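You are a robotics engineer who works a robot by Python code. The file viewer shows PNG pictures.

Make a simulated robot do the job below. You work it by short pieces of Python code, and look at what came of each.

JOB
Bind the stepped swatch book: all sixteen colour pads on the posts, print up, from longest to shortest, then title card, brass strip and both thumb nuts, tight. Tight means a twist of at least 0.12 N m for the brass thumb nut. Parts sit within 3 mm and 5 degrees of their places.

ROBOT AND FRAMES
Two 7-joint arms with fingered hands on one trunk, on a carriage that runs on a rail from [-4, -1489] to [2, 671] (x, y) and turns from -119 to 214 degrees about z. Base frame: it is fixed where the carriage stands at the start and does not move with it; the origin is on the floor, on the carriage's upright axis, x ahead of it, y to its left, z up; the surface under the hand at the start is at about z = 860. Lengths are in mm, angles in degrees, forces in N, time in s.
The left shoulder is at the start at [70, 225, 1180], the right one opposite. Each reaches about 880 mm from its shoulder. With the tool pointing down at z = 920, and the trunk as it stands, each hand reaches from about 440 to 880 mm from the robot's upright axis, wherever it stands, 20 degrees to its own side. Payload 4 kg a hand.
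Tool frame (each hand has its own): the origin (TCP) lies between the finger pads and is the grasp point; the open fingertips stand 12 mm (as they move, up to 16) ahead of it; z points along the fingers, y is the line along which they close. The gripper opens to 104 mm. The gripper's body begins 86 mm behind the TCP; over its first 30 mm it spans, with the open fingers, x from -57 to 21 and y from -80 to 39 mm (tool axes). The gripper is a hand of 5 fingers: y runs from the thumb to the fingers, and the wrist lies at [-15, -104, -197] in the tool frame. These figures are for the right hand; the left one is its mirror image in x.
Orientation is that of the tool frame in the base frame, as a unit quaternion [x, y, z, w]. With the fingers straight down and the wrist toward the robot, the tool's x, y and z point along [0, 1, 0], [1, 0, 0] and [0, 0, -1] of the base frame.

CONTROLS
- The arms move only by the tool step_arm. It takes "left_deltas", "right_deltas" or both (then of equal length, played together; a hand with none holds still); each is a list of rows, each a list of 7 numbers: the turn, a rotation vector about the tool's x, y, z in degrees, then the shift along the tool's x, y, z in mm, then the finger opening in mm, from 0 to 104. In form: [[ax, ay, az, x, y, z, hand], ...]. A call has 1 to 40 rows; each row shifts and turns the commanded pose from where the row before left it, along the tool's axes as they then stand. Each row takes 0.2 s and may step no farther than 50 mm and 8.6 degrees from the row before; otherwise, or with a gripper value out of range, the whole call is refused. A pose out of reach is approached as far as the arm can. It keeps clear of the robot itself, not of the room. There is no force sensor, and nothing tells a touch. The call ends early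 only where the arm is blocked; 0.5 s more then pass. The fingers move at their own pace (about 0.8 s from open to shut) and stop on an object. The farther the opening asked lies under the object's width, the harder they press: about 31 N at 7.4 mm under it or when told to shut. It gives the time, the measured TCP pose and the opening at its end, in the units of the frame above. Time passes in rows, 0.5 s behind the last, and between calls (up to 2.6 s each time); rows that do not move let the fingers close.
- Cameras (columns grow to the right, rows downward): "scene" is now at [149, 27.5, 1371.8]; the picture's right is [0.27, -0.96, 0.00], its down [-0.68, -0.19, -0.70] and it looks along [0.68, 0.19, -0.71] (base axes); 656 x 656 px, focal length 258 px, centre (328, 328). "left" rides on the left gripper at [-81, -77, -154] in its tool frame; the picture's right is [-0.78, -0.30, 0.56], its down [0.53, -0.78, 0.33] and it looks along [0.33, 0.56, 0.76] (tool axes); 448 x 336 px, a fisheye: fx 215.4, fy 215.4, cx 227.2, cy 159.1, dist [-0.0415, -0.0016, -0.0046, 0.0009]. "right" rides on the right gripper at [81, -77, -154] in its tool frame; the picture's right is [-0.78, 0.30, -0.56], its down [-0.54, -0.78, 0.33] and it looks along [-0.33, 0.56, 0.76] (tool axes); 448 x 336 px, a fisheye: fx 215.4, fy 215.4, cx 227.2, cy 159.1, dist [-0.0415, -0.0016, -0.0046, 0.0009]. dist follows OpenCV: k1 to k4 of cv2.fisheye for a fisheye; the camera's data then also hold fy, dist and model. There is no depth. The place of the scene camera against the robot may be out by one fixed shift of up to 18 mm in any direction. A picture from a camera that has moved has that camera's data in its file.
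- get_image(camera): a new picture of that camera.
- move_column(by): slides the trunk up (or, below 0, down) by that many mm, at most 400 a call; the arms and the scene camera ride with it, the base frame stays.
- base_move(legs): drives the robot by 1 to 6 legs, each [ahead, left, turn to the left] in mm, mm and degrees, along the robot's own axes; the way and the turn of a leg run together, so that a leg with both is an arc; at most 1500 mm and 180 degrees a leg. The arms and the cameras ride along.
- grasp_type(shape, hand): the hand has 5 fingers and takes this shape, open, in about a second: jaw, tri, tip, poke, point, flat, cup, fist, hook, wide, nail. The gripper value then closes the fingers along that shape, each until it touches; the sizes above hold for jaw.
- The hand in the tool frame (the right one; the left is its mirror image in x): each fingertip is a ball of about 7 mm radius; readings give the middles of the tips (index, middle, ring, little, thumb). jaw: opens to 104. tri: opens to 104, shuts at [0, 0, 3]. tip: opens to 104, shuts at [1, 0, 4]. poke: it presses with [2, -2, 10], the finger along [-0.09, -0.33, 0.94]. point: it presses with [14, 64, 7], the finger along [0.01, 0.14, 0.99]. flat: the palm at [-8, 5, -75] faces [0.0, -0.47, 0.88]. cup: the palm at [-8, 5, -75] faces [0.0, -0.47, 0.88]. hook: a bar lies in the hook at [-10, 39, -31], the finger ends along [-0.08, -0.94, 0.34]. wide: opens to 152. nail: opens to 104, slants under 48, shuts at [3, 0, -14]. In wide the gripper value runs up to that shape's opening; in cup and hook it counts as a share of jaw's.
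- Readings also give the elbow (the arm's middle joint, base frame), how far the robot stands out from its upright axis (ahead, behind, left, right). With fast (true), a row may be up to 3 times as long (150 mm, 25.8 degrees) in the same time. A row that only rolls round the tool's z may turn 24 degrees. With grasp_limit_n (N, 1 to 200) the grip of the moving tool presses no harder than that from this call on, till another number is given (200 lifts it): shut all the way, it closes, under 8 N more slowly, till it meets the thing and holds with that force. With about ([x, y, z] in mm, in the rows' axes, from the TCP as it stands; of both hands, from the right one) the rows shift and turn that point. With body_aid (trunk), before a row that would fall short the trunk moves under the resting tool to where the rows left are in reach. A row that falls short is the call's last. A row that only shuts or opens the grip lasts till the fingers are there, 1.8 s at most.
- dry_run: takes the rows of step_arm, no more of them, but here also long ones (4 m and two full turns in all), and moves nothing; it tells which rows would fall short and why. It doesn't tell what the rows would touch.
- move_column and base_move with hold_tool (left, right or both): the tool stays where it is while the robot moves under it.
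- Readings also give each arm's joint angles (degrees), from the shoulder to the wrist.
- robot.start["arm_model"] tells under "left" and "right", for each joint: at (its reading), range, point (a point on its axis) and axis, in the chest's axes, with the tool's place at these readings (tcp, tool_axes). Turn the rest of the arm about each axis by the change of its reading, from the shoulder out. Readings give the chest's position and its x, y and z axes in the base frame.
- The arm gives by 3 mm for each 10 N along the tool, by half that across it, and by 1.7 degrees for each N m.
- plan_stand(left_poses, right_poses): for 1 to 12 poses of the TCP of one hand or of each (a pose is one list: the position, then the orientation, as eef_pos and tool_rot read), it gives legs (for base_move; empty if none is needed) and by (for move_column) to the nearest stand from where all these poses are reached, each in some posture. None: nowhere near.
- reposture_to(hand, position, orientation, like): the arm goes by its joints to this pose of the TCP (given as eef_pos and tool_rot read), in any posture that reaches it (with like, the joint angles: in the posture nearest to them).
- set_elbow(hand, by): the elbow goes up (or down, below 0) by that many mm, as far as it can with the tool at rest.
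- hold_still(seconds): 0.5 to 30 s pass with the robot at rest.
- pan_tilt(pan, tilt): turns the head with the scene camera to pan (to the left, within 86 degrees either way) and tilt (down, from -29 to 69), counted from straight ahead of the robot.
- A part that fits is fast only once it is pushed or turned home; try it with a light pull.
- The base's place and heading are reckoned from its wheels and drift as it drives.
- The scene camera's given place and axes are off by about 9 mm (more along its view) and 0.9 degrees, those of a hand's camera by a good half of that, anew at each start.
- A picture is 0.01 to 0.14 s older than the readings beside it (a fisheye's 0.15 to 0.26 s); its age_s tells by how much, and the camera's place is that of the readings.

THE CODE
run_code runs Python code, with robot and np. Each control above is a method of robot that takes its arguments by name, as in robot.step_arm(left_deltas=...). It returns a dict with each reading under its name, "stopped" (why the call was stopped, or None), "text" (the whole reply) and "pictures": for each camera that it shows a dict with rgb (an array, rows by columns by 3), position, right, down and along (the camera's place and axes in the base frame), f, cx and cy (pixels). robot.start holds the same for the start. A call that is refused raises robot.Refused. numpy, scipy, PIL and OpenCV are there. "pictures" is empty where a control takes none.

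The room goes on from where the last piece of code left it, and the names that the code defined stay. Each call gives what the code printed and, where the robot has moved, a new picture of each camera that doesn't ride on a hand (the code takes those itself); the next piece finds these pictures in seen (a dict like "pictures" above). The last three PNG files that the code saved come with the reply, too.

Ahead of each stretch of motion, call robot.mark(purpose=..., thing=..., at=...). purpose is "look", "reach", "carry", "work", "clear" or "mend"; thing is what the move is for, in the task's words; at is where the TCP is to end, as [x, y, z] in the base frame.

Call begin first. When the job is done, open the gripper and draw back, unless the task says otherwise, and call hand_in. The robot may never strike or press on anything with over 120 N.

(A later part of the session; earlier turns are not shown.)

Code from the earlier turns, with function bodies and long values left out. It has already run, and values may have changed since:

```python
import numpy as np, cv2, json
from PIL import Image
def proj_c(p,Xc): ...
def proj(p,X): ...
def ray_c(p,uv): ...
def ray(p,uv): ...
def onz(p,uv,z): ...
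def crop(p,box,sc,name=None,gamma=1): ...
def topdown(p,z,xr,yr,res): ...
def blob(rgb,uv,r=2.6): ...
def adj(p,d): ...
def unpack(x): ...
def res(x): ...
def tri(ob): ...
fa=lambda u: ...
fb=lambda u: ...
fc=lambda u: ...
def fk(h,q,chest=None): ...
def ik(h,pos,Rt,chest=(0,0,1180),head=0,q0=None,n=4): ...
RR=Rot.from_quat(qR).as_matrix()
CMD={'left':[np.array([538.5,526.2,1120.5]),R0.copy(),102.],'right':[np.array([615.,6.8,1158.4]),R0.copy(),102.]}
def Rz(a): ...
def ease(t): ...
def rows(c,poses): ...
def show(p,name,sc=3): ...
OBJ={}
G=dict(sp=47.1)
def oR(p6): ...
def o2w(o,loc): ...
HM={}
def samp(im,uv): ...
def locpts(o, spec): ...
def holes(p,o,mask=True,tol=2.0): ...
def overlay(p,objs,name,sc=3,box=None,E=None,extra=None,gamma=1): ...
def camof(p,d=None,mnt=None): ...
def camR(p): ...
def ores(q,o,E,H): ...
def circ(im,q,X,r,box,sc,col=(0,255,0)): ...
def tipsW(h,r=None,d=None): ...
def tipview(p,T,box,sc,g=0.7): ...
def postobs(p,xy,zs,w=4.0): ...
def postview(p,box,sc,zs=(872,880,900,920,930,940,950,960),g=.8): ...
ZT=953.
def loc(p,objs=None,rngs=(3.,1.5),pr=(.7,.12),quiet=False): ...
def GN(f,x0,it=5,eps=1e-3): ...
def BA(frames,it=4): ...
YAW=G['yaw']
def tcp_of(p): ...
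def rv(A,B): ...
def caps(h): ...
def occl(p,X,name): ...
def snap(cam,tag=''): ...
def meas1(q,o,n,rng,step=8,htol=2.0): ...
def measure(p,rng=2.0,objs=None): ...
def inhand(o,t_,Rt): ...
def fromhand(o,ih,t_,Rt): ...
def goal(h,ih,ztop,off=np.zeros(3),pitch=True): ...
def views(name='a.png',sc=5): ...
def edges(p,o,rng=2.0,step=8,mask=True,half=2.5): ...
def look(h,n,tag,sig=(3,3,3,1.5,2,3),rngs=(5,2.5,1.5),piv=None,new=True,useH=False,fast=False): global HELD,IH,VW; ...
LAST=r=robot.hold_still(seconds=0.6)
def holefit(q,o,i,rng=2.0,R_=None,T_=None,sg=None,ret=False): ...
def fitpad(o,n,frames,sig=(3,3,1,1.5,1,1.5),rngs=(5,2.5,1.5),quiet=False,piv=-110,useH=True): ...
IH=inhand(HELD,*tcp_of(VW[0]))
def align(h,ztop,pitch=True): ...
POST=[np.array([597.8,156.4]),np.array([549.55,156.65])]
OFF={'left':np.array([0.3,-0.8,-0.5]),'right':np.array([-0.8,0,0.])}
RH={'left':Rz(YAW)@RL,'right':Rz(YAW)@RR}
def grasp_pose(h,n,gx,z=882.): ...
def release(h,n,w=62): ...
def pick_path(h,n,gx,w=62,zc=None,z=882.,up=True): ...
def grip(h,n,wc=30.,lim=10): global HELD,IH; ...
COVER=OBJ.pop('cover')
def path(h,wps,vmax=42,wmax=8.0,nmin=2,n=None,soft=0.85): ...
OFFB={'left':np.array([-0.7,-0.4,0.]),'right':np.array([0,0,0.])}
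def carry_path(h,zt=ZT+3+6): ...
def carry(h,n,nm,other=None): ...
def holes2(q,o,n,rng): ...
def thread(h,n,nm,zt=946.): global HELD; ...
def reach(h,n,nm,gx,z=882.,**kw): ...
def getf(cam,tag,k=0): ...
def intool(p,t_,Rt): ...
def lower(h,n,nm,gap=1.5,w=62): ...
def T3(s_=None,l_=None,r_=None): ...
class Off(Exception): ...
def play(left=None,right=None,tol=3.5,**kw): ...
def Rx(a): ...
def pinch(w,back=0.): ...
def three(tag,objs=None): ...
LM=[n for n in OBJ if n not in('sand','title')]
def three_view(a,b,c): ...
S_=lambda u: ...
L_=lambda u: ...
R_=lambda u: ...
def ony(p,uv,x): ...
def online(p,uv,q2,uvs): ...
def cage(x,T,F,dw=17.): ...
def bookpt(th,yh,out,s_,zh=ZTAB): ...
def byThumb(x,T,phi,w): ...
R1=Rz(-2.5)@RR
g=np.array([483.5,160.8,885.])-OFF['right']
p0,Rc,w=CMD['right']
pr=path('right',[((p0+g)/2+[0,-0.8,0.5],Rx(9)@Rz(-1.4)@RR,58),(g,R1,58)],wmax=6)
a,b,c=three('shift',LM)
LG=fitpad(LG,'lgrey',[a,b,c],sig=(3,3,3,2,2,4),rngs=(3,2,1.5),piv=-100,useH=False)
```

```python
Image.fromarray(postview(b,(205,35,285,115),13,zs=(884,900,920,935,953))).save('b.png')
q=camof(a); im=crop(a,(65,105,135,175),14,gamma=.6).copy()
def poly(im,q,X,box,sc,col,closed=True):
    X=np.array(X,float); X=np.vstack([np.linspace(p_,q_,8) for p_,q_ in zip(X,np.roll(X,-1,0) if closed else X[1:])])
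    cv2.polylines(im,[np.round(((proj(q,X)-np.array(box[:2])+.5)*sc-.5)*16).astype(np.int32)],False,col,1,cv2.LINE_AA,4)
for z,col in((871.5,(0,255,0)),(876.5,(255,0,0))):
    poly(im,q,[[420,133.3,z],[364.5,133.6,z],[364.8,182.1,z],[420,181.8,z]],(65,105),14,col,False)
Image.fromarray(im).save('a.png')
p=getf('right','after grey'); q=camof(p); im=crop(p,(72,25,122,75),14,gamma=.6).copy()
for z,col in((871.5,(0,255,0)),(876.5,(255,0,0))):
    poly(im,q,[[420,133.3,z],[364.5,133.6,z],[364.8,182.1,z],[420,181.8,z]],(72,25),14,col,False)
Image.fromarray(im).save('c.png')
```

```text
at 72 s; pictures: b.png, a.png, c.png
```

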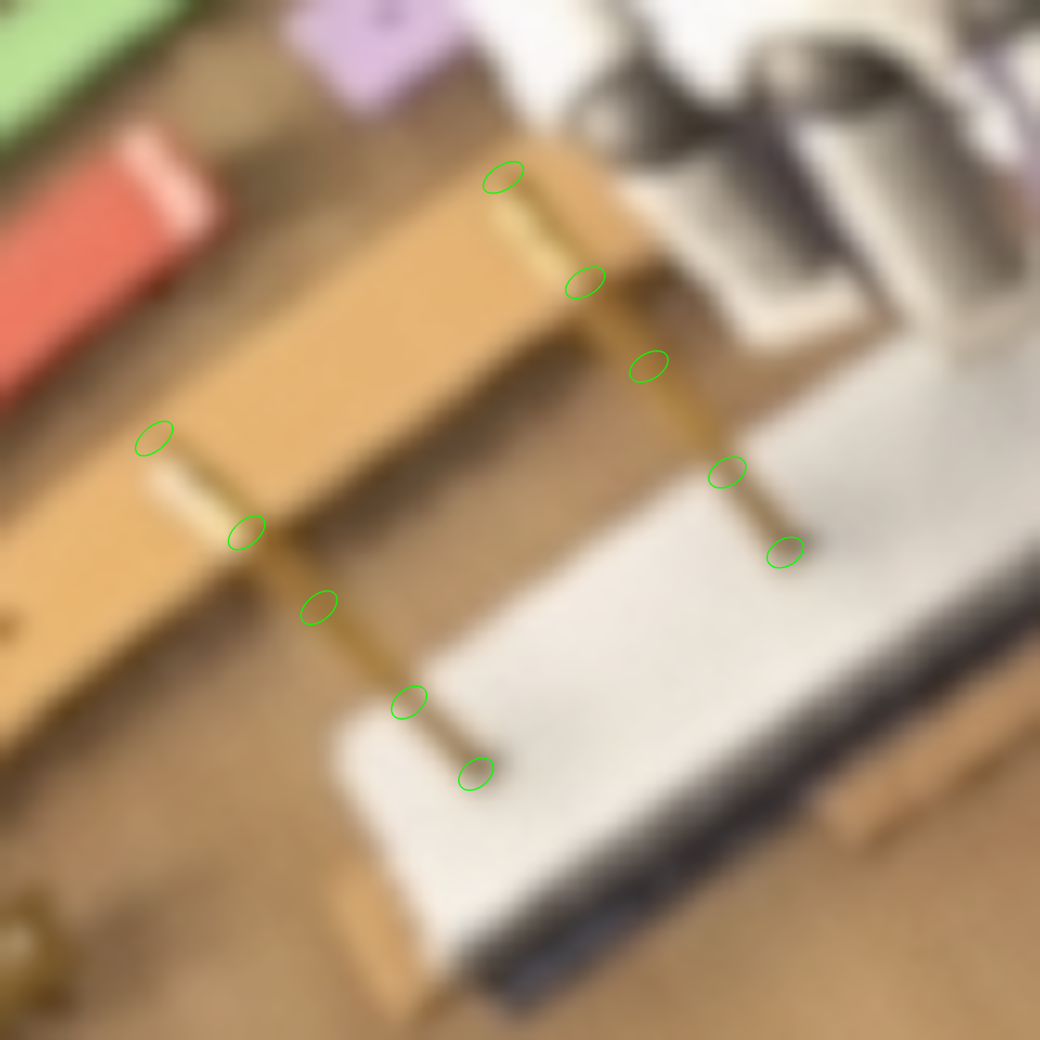

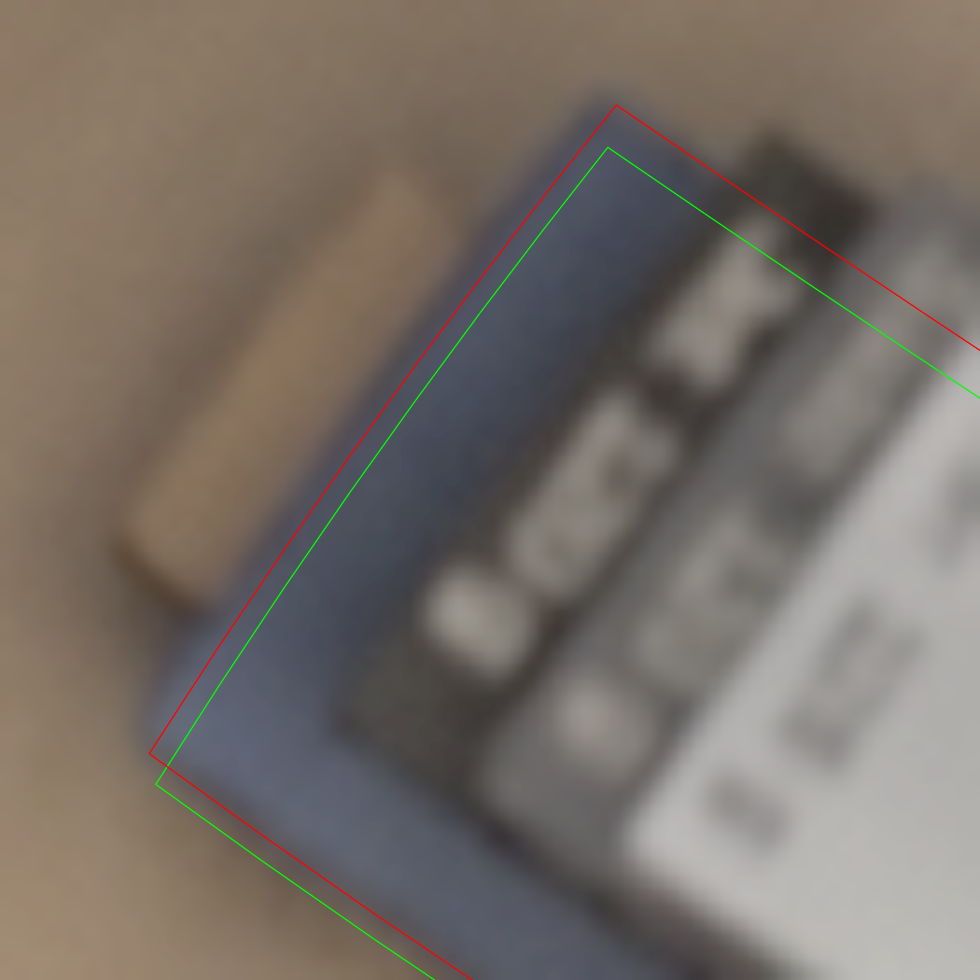

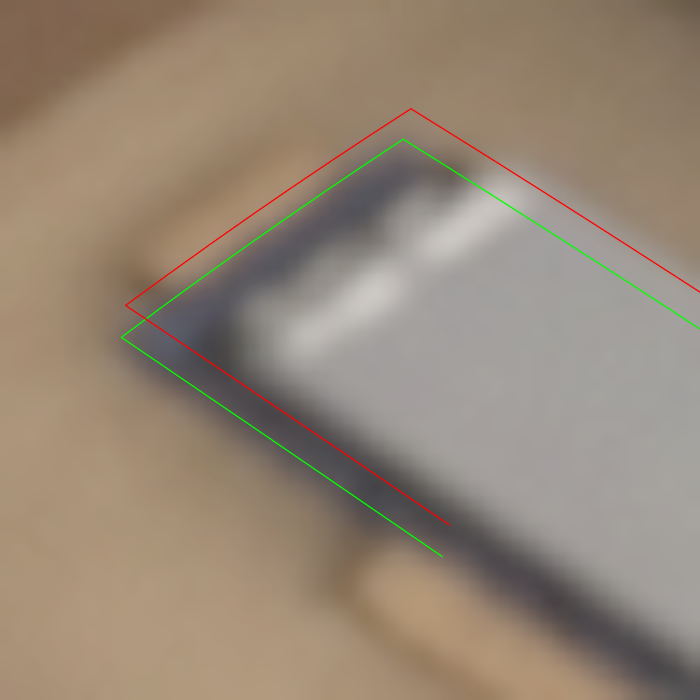

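```python
p0,Rc,w=CMD['right']
robot.mark(purpose="mend",thing="swatch book into its jig",at=(p0+[3.5,-1.5,-0.5]).tolist())
play(right=[[p0+np.array([3.5,-1.5,-0.5])*t,Rz(0.6*t)@Rc,30.] for t in(.25,.5,.75,1,1,1)])
a,b,c=three('shift2',LM)
q=camof(a); im=crop(a,(60,105,130,175),14,gamma=.6).copy()
for z,col in((871.5,(0,255,0)),(876.5,(255,0,0))):
    poly(im,q,[[420,133.3,z],[364.5,133.6,z],[364.8,182.1,z],[420,181.8,z]],(60,105),14,col,False)
Image.fromarray(im).save('a.png')
LG=fitpad(LG,'lgrey',[a,b,c],sig=(3,3,3,2,2,4),rngs=(3,2,1.5),piv=-100,useH=False)
Image.fromarray(postview(b,(205,35,285,115),13,zs=(884,900,920,935,953))).save('b.png')
```

```text
right cmd [489.9 160.4 883.8] err [-1.3  0.7 -0.2] rot [ 0.    0.23 -0.22] w 39.1 t 72.8 n 6
right shift2 d [ 1.11  0.38 -0.59 -0.12 -0.03 -0.08] sd [0.13 0.14 0.25 0.06 0.09 0.04] n 150 rms 0.34
left shift2 d [0.8  0.69 0.72 0.27 0.04 0.04] sd [0.23 0.11 0.25 0.05 0.1  0.03] n 238 rms 0.37
scene shift2 d [-0.15 -0.3   0.14  0.03  0.03 -0.  ] sd [0.54 0.57 0.42 0.04 0.06 0.03] n 430 rms 0.33
lgrey pose [599.28 156.12 883.72  -2.09   1.35   0.12] dx [ 1.83  0.05  0.03  0.04 -0.03 -0.03] sd [0.17 0.22 0.25 0.17 0.2  0.57]
    right s0:12/-0.12 s1:17/0.09 s3:7/0.05 H None []
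    left s0:25/-0.25 s1:20/-0.03 s2:5/0.02 s3:5/-0.39 H None []
    scene s0:13/0.09 s1:14/-0.27 s3:7/-0.14 H None []
at 73 s; pictures: scene, a.png, b.png
```

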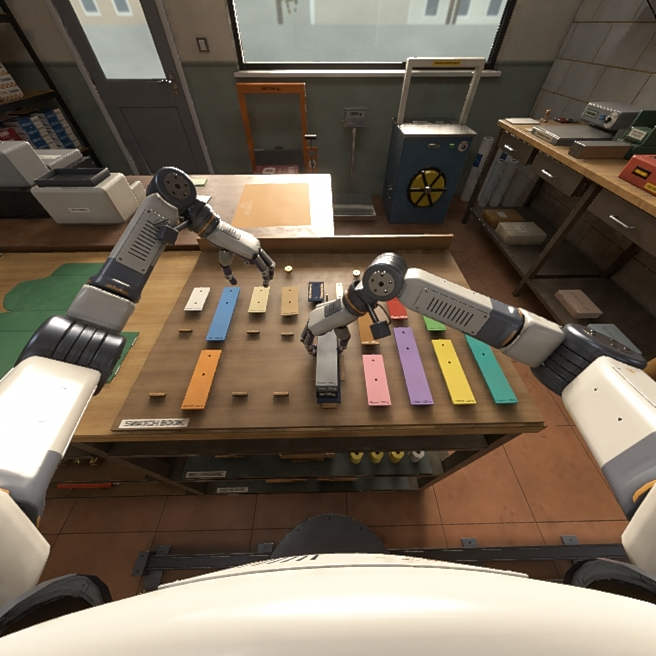

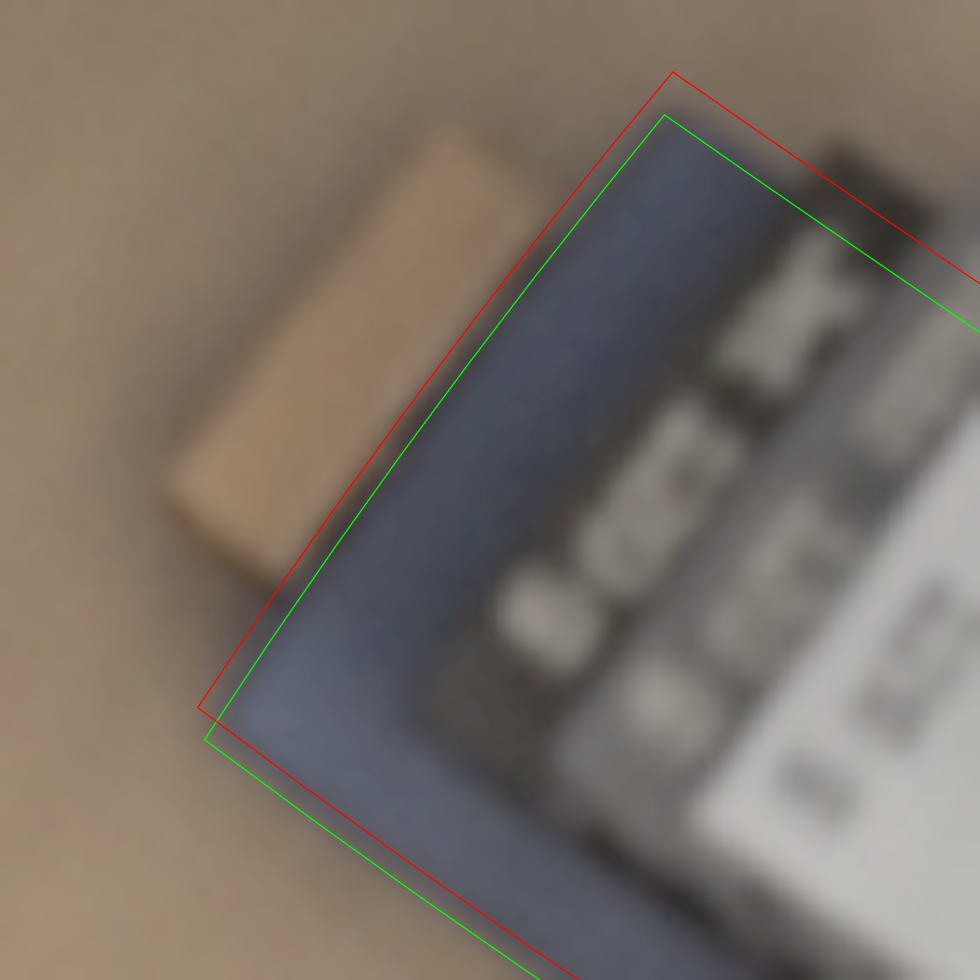

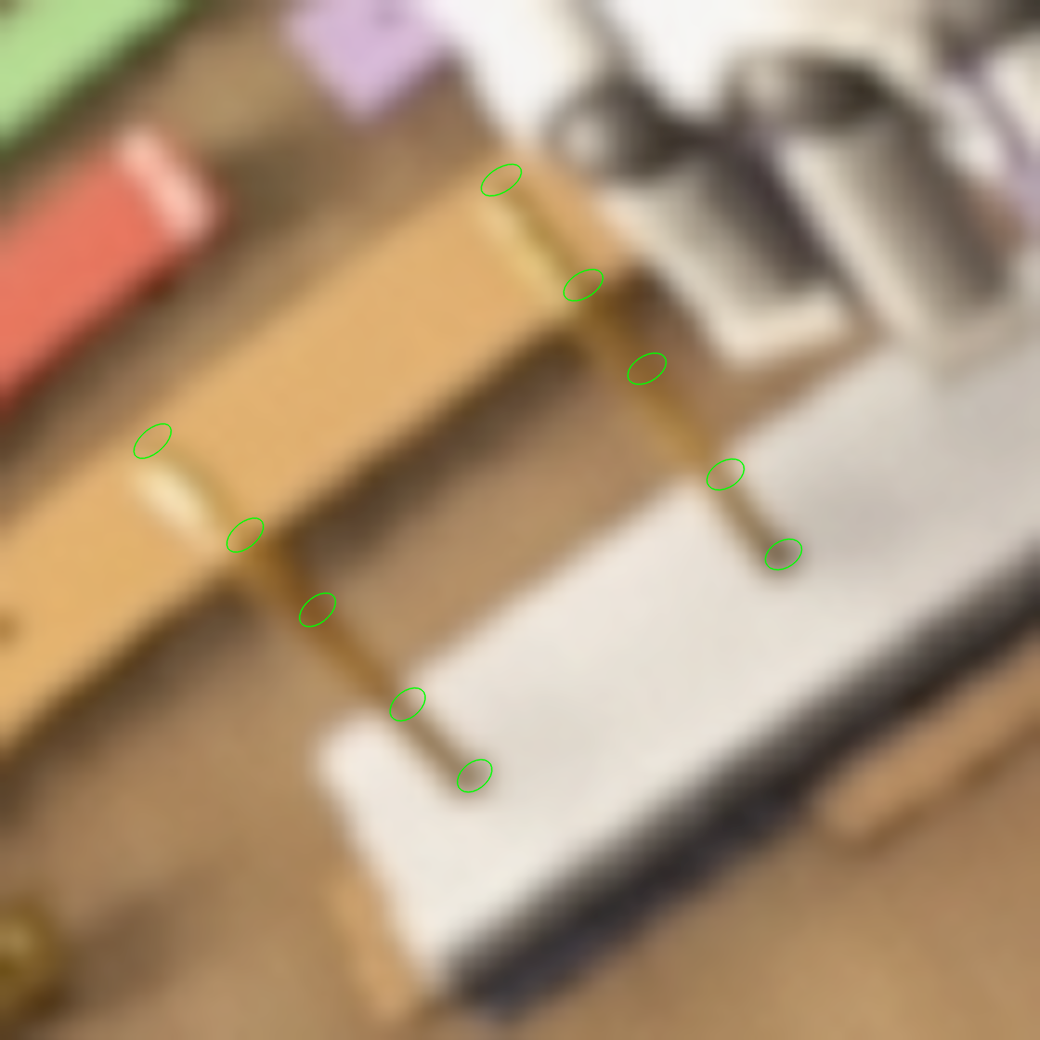

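```python
p0,Rc,w=CMD['right']; d_=np.array([-1.5,-3.0,-1.0])
robot.mark(purpose="mend",thing="square the pads on the posts",at=(p0+d_).tolist())
play(right=[[p0+d_*t,Rz(0.35*t)@Rc,30.] for t in(.33,.67,1,1,1)])
a,b,c=three('square',LM)
LG['p'][3]=-1
LG=fitpad(LG,'lgrey',[a,b,c],sig=(3,3,3,2,2,4),rngs=(4,2,1.5),piv=0,useH=False)
overlay(camof(a),[COVER,LG],'a.png',5,(50,60,330,290),gamma=.6);
```

```text
right cmd [488.4 157.4 882.8] err [-1.3  2.4  1.6] rot [ 0.34 -0.    0.01] w 39.1 t 73.9 n 5
right square d [-0.59  1.25 -0.37 -0.16  0.03 -0.  ] sd [0.15 0.13 0.27 0.07 0.09 0.04] n 147 rms 0.36
left square d [0.84 0.73 0.73 0.26 0.07 0.03] sd [0.22 0.11 0.25 0.05 0.09 0.03] n 244 rms 0.37
scene square d [-0.32  0.01 -0.03  0.    0.01 -0.02] sd [0.54 0.57 0.41 0.04 0.06 0.03] n 423 rms 0.29
lgrey pose [600.08 156.9  883.94  -1.17   1.39   0.32] dx [ 0.8   0.78  0.22 -0.17  0.05  0.19] sd [0.18 0.54 0.63 0.19 0.23 0.59]
    right s0:12/-0.09 s1:15/-0.00 s3:7/0.10 H None []
    left s0:22/-0.18 s1:14/0.05 s2:1/0.24 s3:6/-0.28 H None []
    scene s0:12/-0.03 s1:16/-0.17 s3:7/-0.17 H None []
at 74 s; pictures: scene, a.png
```

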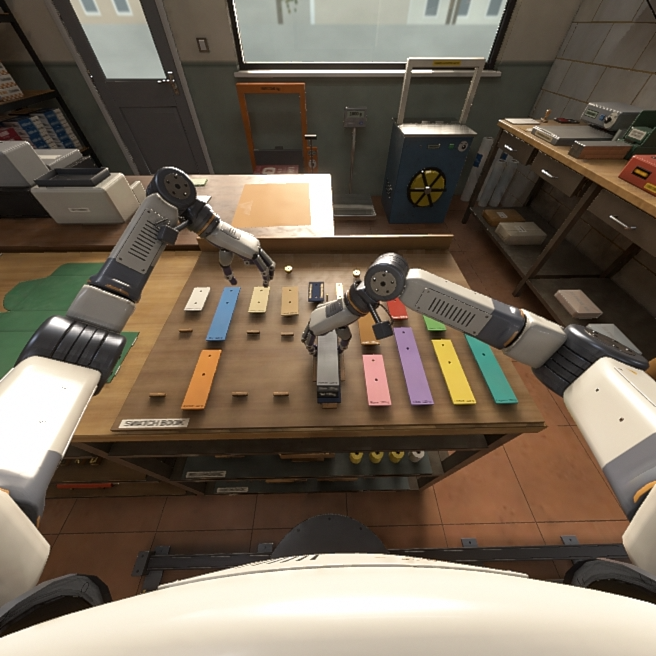

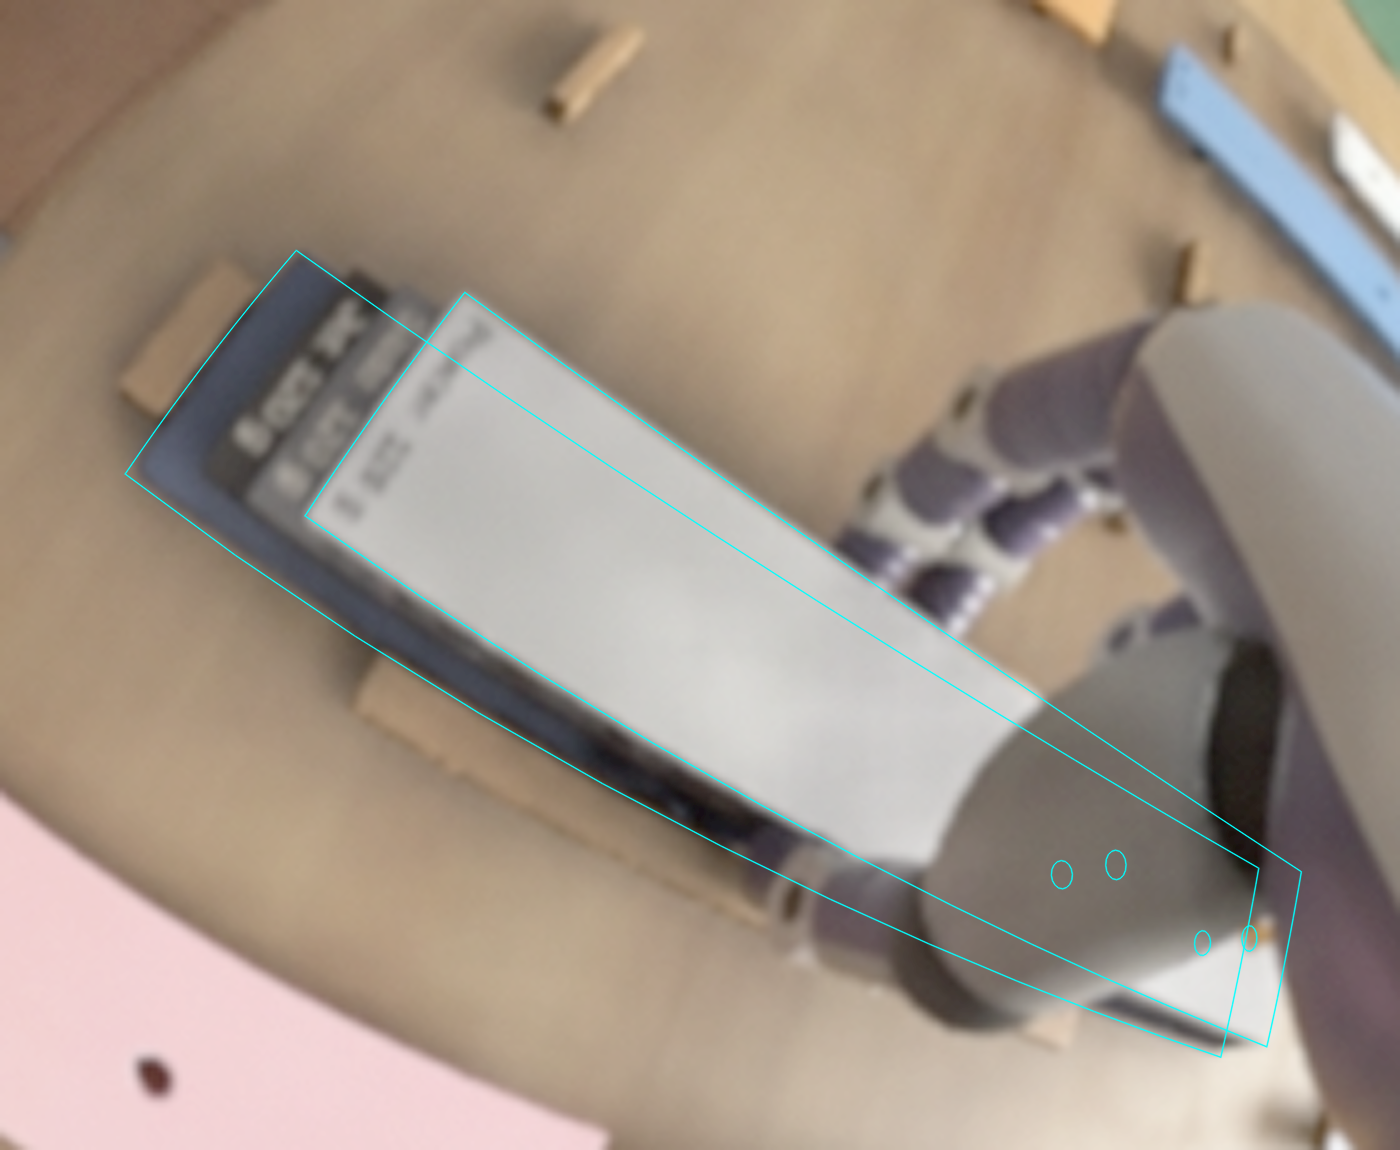

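```python
p0,Rc,w=CMD['right']
robot.mark(purpose="mend",thing="square the pads on the posts",at=(p0+[0,0,2.5]).tolist())
play(right=[[p0+[0,0,2.5],Rc,30.]]*3)
robot.mark(purpose="clear",thing="swatch book",at=(p0+[0,0,2.5]).tolist())
play(right=[[p0+[0,0,2.5],Rc,62.]]*2)
a,b,c=three('released',LM)
LG['p']=np.r_[598.5,156.4,882.5,-0.8,0,0]
LG=fitpad(LG,'lgrey',[a,b,c],sig=(3,3,3,2,2,4),rngs=(4,2,1.5),piv=-100,useH=False)
overlay(camof(a),[LG],'a.png',5,(50,60,330,290),gamma=.6); overlay(camof(b),[LG],'b.png',7,(205,0,375,160),gamma=.7);
```

```text
right cmd [488.4 157.4 885.3] err [-1.3  0.7 -1.5] rot [0.34 0.23 0.01] w 39.0 t 74.6 n 3
right cmd [488.4 157.4 885.3] err [-0.2  0.4 -0.3] rot [ 0.    0.23 -0.11] w 61.7 t 76.2 n 2
right released d [ 0.06  2.11 -0.92 -0.16  0.04 -0.13] sd [0.13 0.12 0.23 0.06 0.09 0.04] n 152 rms 0.39
left released d [ 0.34 -0.07  1.44  0.16  0.01 -0.07] sd [0.24 0.11 0.25 0.05 0.1  0.03] n 240 rms 0.37
scene released d [-0.37  0.06  0.03  0.    0.   -0.01] sd [0.53 0.56 0.41 0.04 0.06 0.03] n 432 rms 0.28
lgrey pose [600.25 156.95 883.62   0.04   0.14   0.24] dx [ 1.74 -0.92  1.36  0.84  0.14  0.24] sd [0.17 0.21 0.27 0.18 0.21 0.58]
    right s0:12/-0.09 s1:15/-0.11 s3:7/0.04 H None []
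    left s0:26/-0.24 s1:21/-0.04 s2:7/-0.11 s3:2/-0.16 H None []
    scene s0:20/0.18 s1:24/-0.02 s3:7/0.03 H None []
at 76 s; pictures: scene, a.png, b.png
```

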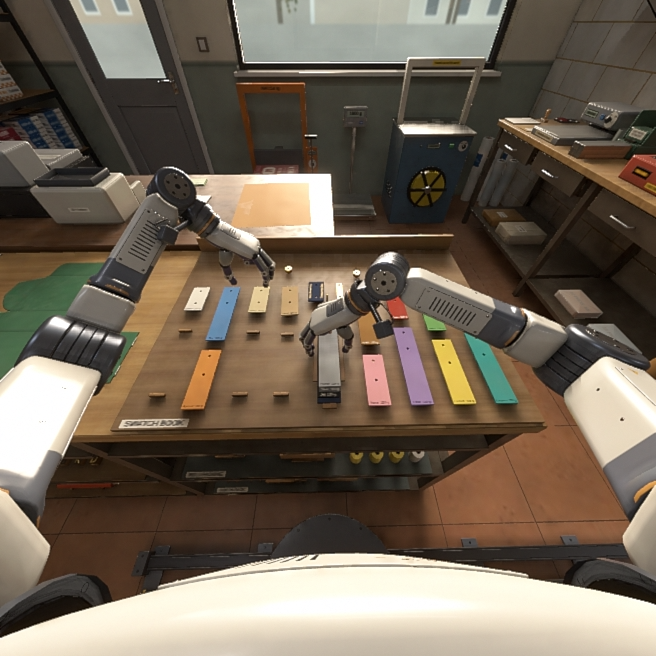

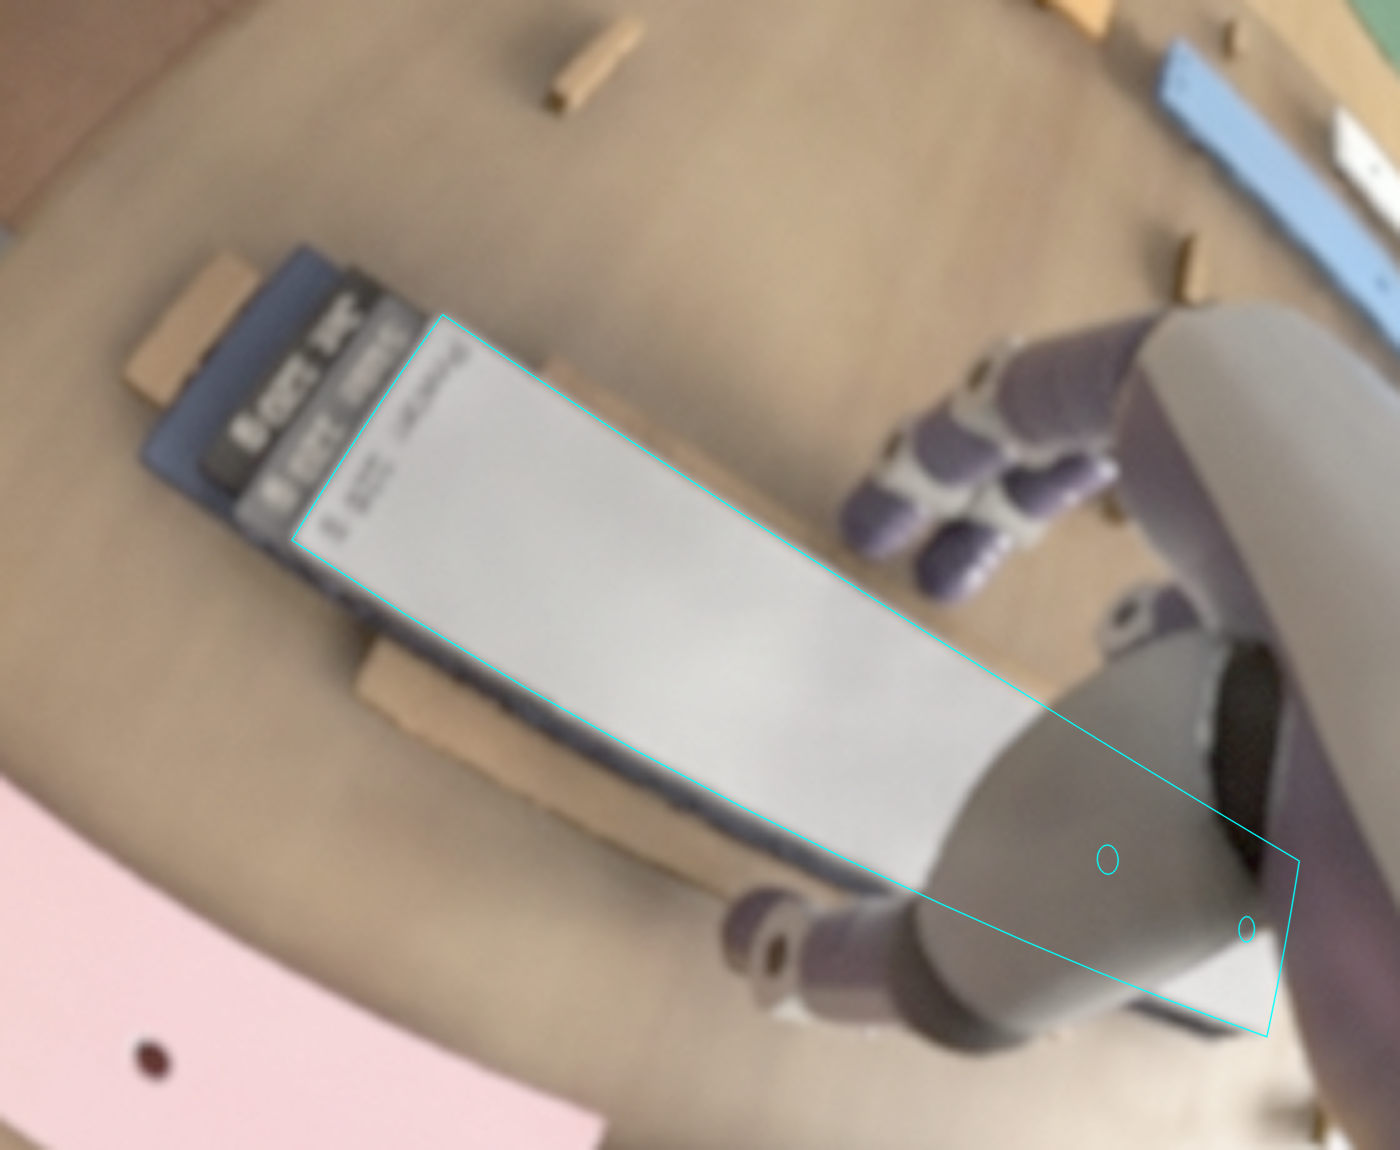

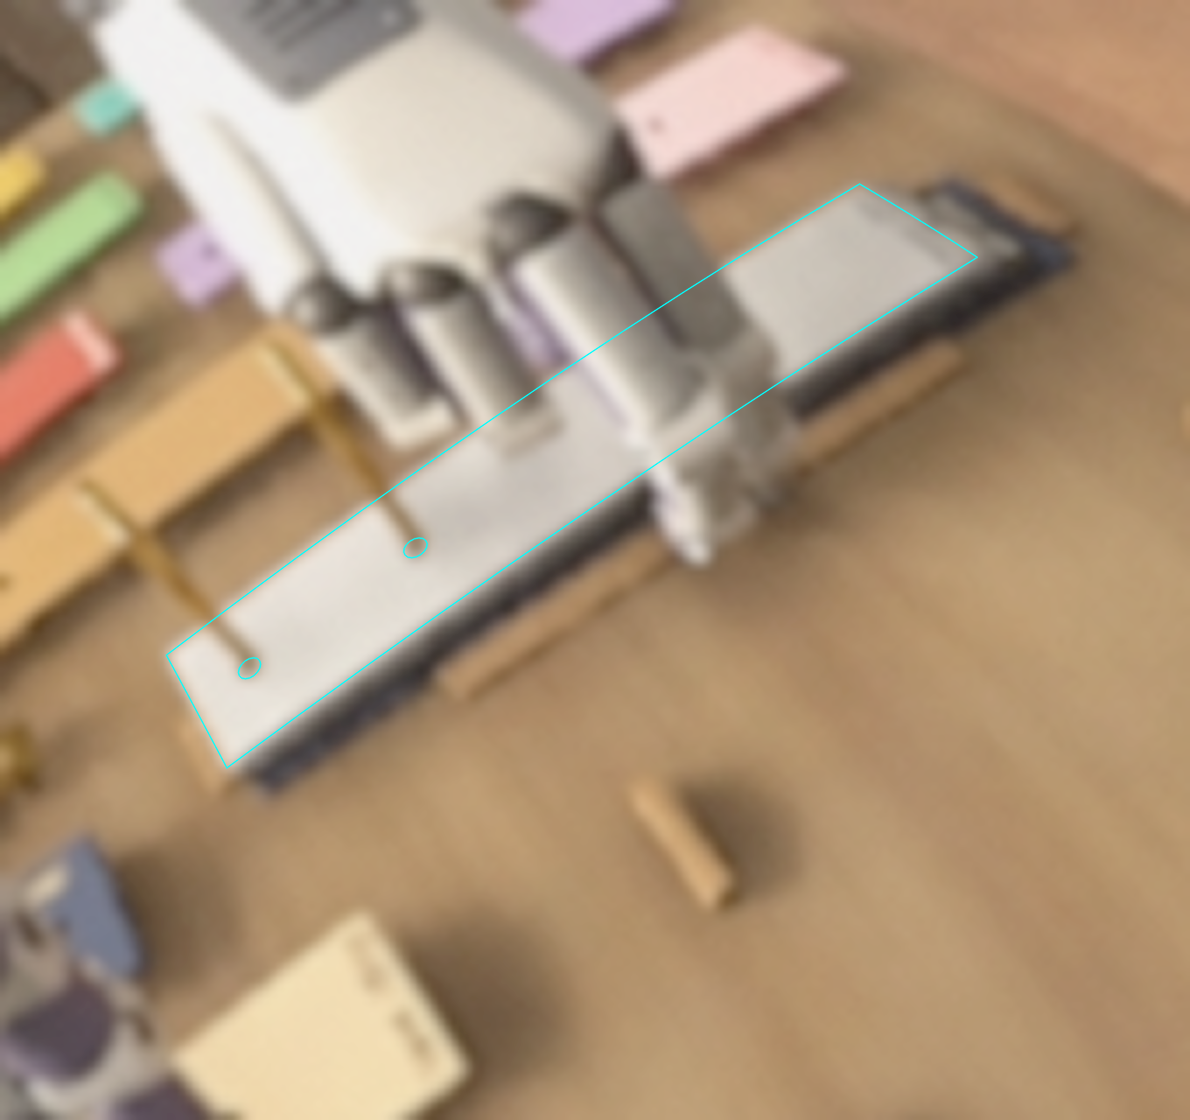

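```python
OFF['right']=np.array([-1.2,0.0,-0.7])
g=grasp_pose('right','tan',109); p0,Rc,w=CMD['right']
pr=path('right',[(p0+[-1,-2,22],Rc,62),(p0+[0,-45,40],RH['right'],62),([535,62,925],RH['right'],62),(g+[-8,0,30],RH['right'],62),(g+[0,0,14],RH['right'],62),(g,RH['right'],62)],vmax=30)
robot.mark(purpose="reach",thing="tan colour pad",at=g.tolist())
play(right=pr+[pr[-1]]); G['own']='right'
a,b,c=three('at tan2',LM)
LG=fitpad(LG,'lgrey',[a,b,c],sig=(3,3,3,2,2,4),rngs=(2,1.5),piv=-100,useH=False)
def postsil(p,xy,zs,ch=2,w=4.5):
    """centre of the post's silhouette in one colour channel"""
    q=camof(p); im=p['imf']; out=[]
    for z in zs:
        X=np.r_[xy,z]; u=proj(q,X); t=proj(q,X+[0,0,1])-u; t/=np.linalg.norm(t); n=np.array([t[1],-t[0]])
        if p['cam'] in HM and HM[p['cam']][int(np.clip(u[1],0,335)),int(np.clip(u[0],0,447))]: continue
        if occl(q,X[None],'post')[0]: continue
        mm=np.linalg.norm(X-q['position'])/p['f']; w_=2.5/mm+2.6
        ss=np.linspace(-w_,w_,41); pr=samp(im,u+ss[:,None]*n)
        if np.linalg.norm(pr[0]-pr[-1])>16: continue
        bg=pr[0]+(pr[-1]-pr[0])*((ss+w_)/(2*w_))[:,None]; d=(bg-pr)[:,ch]
        if d.max()<18: continue
        h_=d.max()/2; k=np.where(d>h_)[0]
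        if k[0]==0 or k[-1]==40: continue
        s0=np.interp(h_,d[k[0]-1:k[0]+1],ss[k[0]-1:k[0]+1]); s1=np.interp(h_,d[k[-1]:k[-1]+2][::-1],ss[k[-1]:k[-1]+2][::-1])
        ex=(proj(q,X+[1,0,0])-u)@n; ey=(proj(q,X+[0,1,0])-u)@n
        out.append((z,(s0+s1)/2,ex,ey,(s1-s0)*mm,d.max(),*bg[20]))
    return np.array(out)
for k in(0,1):
    for p in(a,b,c):
        o=postsil(p,POST[k]+[1.5,0.3],np.arange(888,934,3.))
        print(k,p['cam'])
        if len(o): print(np.c_[o[:,0],o[:,1]/np.hypot(o[:,2],o[:,3]),o[:,2]/np.hypot(o[:,2],o[:,3]),o[:,3]/np.hypot(o[:,2],o[:,3]),o[:,4:]].round(1))
overlay(camof(b),[LG],'b.png',7,(205,0,375,160),gamma=.7); overlay(camof(a),[LG],'a.png',5,(70,0,330,200),gamma=.7);
```

```text
right cmd [590.56  57.7  882.7 ] err [-0.86  0.5   0.5 ] rot [0.12 0.23 0.12] w 61.7 t 79.0 n 12
right at tan2 d [-1.14  1.15 -0.06 -0.04  0.03  0.02] sd [0.11 0.06 0.14 0.06 0.06 0.03] n 182 rms 0.37
left at tan2 d [ 0.56  0.02  1.36  0.12  0.01 -0.09] sd [0.2  0.12 0.25 0.06 0.08 0.03] n 265 rms 0.4
scene at tan2 d [-0.21 -0.22  0.09  0.03  0.02 -0.02] sd [0.47 0.48 0.39 0.03 0.05 0.03] n 549 rms 0.21
lgrey pose [599.57 157.23 884.34   0.22  -0.08  -0.31] dx [-0.68 -0.03  0.34  0.18 -0.22 -0.56] sd [0.28 0.13 0.12 0.11 0.11 0.33]
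    right s0:34/-0.02 s1:30/0.10 s3:7/-0.09 H None []
    left s0:35/-0.24 s1:34/0.06 s2:7/-0.39 s3:6/-0.41 H None []
    scene s0:36/0.39 s1:33/0.09 s2:5/0.03 s3:7/0.30 H None []
0 right
[[912.    0.9  -0.9   0.5   4.3  48.6 124.4  98.3  71.5]
 [933.    1.   -0.9   0.5   4.2 118.  206.3 179.5 137.1]]
0 left
[[894.   -0.5   1.    0.1   5.1 106.6 234.  223.3 210.3]
 [897.   -0.5   1.    0.1   5.2 114.3 236.9 225.  212. ]]
0 scene
[[888.   -0.5   0.    1.    5.8 134.1 186.7 178.2 166.7]
 [891.   -0.5   0.    1.    5.7 138.2 187.9 179.  167.5]
 [894.   -0.5   0.    1.    5.7 144.  190.3 180.6 168.6]
 [897.   -0.5   0.    1.    6.8 117.5 194.6 182.9 169.6]]
1 right
[[891.    0.7  -1.    0.2   4.3 122.8 175.9 174.7 170.8]
 [894.    0.7  -1.    0.2   4.2 124.8 180.1 178.2 174.4]
 [897.    0.7  -1.    0.2   4.3 124.  182.6 180.4 176.1]
 [906.    0.7  -1.    0.2   4.2  38.5 131.6 102.9  72.5]
 [909.    0.8  -1.    0.2   4.1  41.6 135.2 106.   74.8]
 [912.    0.9  -1.    0.2   4.1  44.1 135.7 106.4  75. ]
 [915.    0.8  -1.    0.2   4.2  50.4 135.6 105.6  74.3]
 [918.    0.9  -1.    0.2   4.2  51.1 132.2 103.2  71.7]
 [921.    0.9  -1.    0.2   4.1  48.8 127.4  98.9  68.9]]
1 left
1 scene
[[888.    0.2   0.    1.    4.2 102.1 177.7 169.3 158.7]
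 [891.    0.3   0.    1.    4.   98.4 178.1 170.1 158.9]
 [894.    0.2   0.    1.    4.1  98.5 180.5 172.3 160.8]
 [897.    0.1   0.    1.    4.4 101.  182.9 174.6 162.8]
 [900.   -0.1   0.    1.    4.6 103.6 184.7 176.2 164.4]
 [903.   -0.    0.    1.    4.5 104.  185.5 176.8 165.3]
 [906.   -0.    0.    1.    4.6 104.1 184.2 175.5 164.6]
 [909.   -0.1   0.    1.    4.5 104.2 182.6 173.9 162.9]
 [912.   -0.    0.    1.    4.4 103.  181.8 172.8 161.8]
 [915.   -0.    0.    1.    4.3 102.  181.1 172.1 161.2]
 [924.   -0.1   0.    1.    4.4 101.8 181.8 173.8 161.9]
 [927.   -0.1   0.    1.    4.4 103.9 182.4 174.4 163. ]
 [930.   -0.    0.    1.    4.4 103.3 182.5 174.3 163. ]]
at 79 s; pictures: scene, b.png, a.png
```

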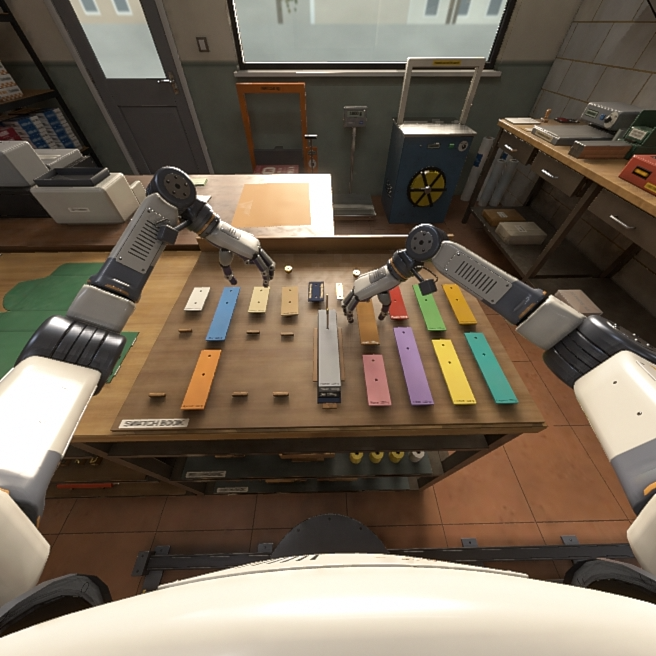

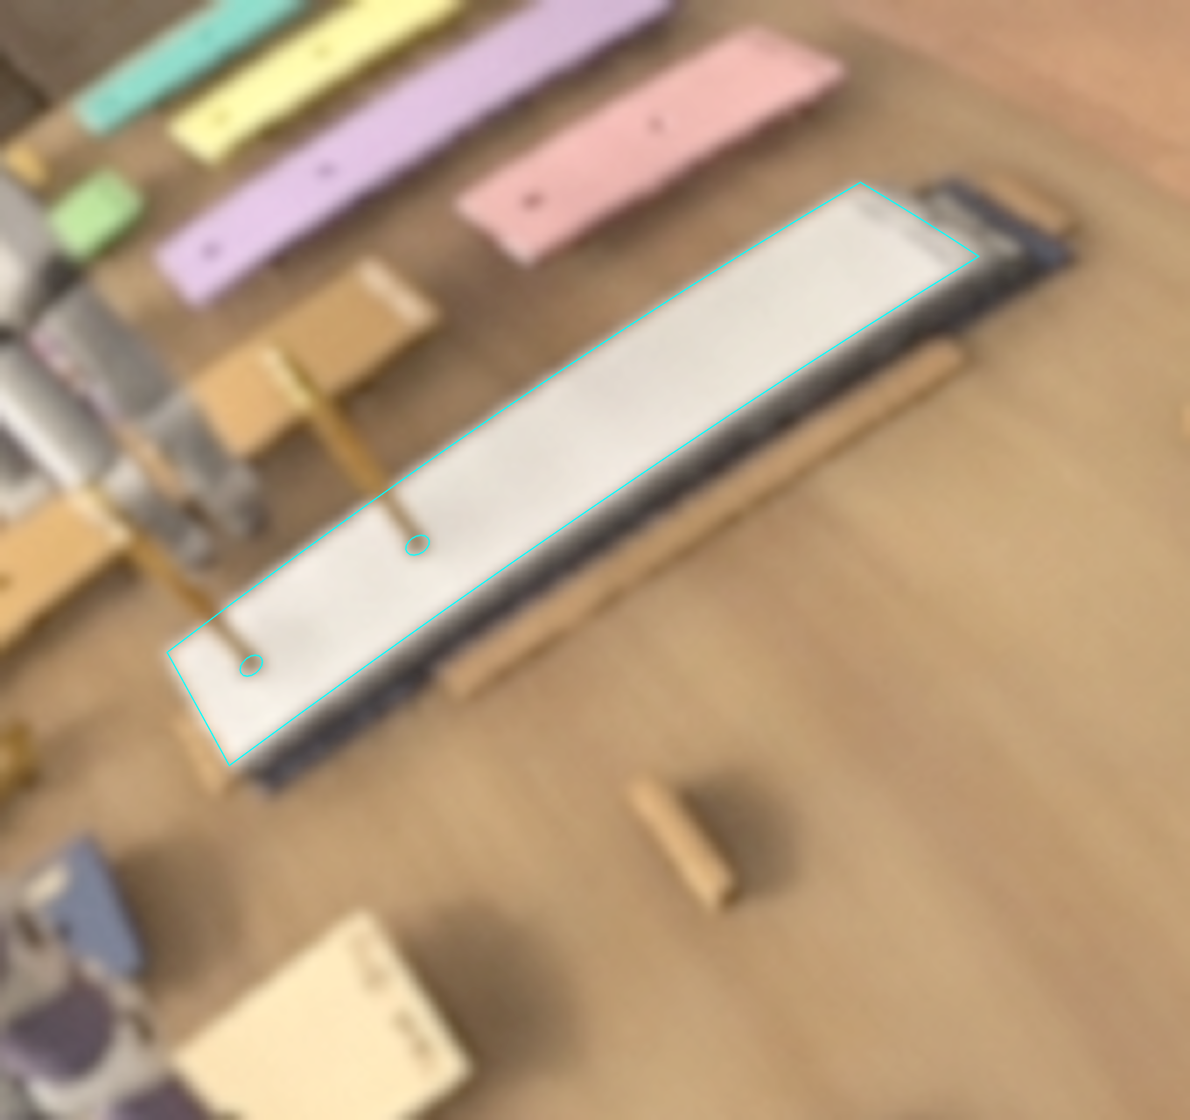

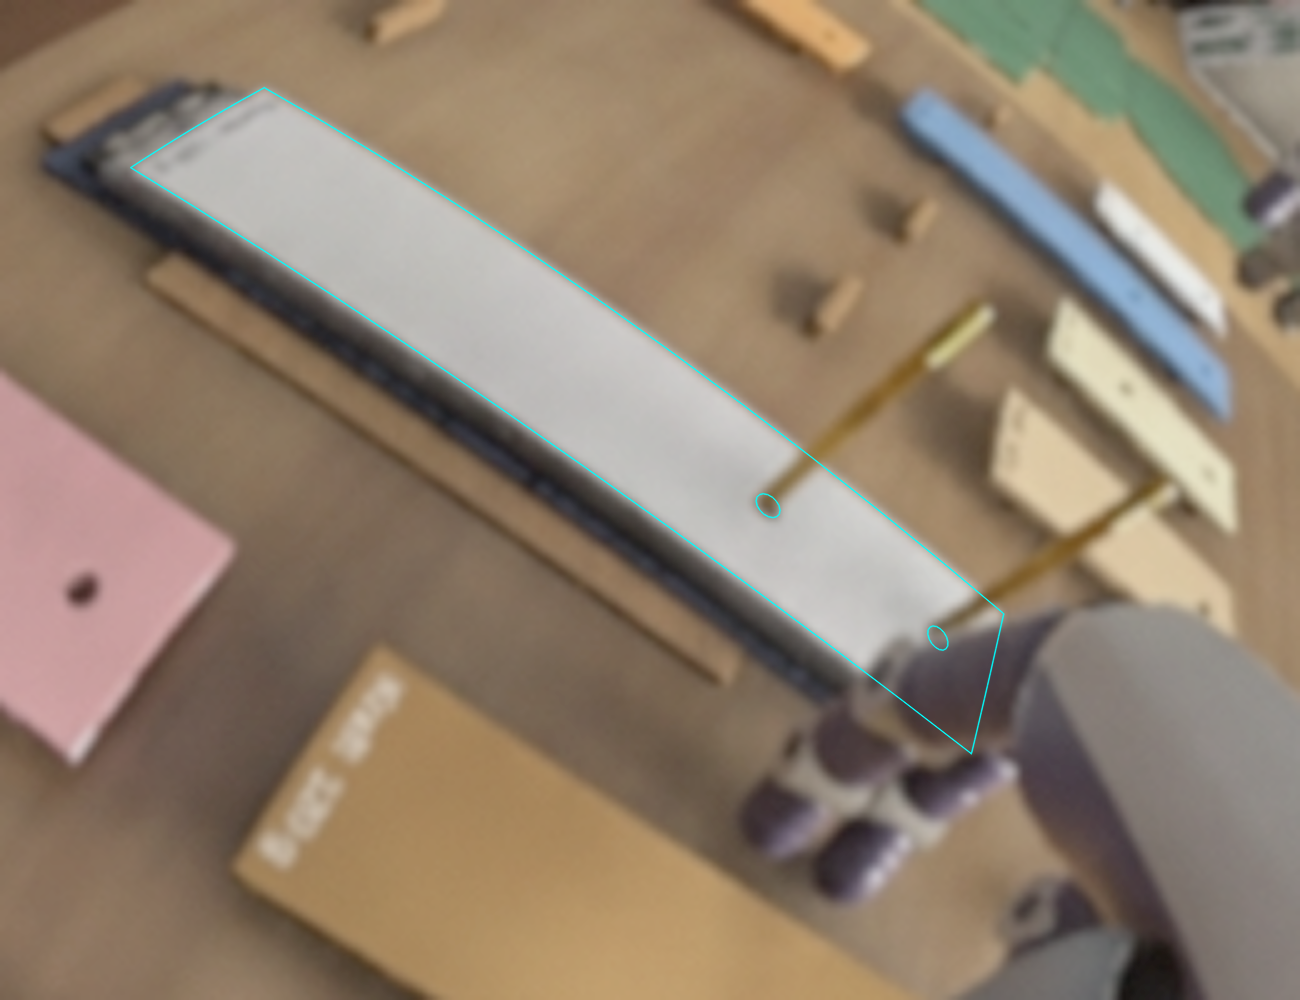

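```python
POST=[np.array([598.6,156.75]),np.array([550.35,156.95])]; ZTOP=884.2; TP=3.6
LM=[n for n in OBJ if n!='sand']; SAND=OBJ.pop('sand')
OFFB['right']=np.array([-1.0,1.0,-0.7])
def carry_path(h,zt=ZT+3.6+8):
    tg,Rg=goal(h,IH,zt,OFFB[h],pitch=False); p0,Rc,w=CMD[h]
    d=tg-p0; d[2]=0; L=np.linalg.norm(d); e=d/L; dy=abs(d[1])
    wps=[(p0+[0,0,13],Rc,w)]
    if dy>150: wps+=[(p0+e*35+[0,0,52],Rc,w),(tg-e*min(95,dy*.5)*L/dy+[0,0,6],Rg,w)]
    else: wps+=[(p0+e*8+[0,0,55],Rc,w),(tg-e*L*.66+[0,0,3],Rg,w)]
    return path(h,wps+[(tg,Rg,w)],vmax=38),tg
robot.mark(purpose="reach",thing="tan colour pad",at=CMD['right'][0].tolist())
grip('right','tan',lim=20)
assert 30<LAST['right_width']<46
hs=carry('right','tan','tan colour pad')
```

```text
right cmd [590.56  57.7  882.7 ] err [-0.76  0.4   0.7 ] rot [ 0.12  0.23 -0.11] w 36.3 t 80.3 n 1
[[9.6, 26.4, 3.9], [-8.0, 26.3, 4.2], [-25.0, -6.9, -59.5], [-35.5, -7.3, -65.9], [0.4, -27.9, 2.7]]
right grip tan d [-1.2   1.06  0.06 -0.05  0.02  0.03] sd [0.11 0.07 0.16 0.06 0.07 0.03] n 160 rms 0.35
off [-2.43  0.84 -0.79] [0.1  0.2  0.15]
tan pose [698.76  53.94 880.01  -1.62  -0.02   0.07] dx [ 0.45  0.86 -0.03 -1.27 -0.02  0.07] sd [0.2  0.27 0.34 0.23 0.23 0.58]
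    right s0:11/-0.05 s1:19/0.07 s2:3/0.22 s3:6/-0.01 H None []
in hand [-110.65   -4.2     1.51]
right cmd [488.92 157.84 966.9 ] err [ 0.28 -0.14  1.4 ] rot [ 0.    0.   -0.15] w 36.3 t 82.6 n 11
[[9.6, 26.4, 3.9], [-9.1, 25.7, 3.2], [-24.7, -4.9, -64.6], [-36.8, -5.8, -70.1], [0.4, -27.9, 2.7]]
tcp [488.99 159.61 966.91] off [0.07 1.77 0.01] [-0.11  0.02 -0.25]
pred [599.69 156.98 965.36  -0.6   -0.2   -0.13]
tan pose [599.26 157.44 962.81   0.01   0.55   2.04] dx [-0.43 -0.71 -1.1   0.61  0.75  2.17] sd [0.19 0.18 0.3  0.18 0.22 0.55]
    right s0:5/-0.20 s1:20/-0.30 s2:3/-0.47 s3:2/0.16 H None []
    left s0:18/0.18 s1:19/-0.02 s2:7/0.20 H [0. 1.] [-0.23 -0.19  0.1  -0.  ]
    scene s0:11/-0.43 s1:13/0.05 H None []
holes [599.26 157.44 962.81 550.95 157.44 963.27] err [0.66 0.69 0.6  0.49]
at 83 s; pictures: scene, a.png
```

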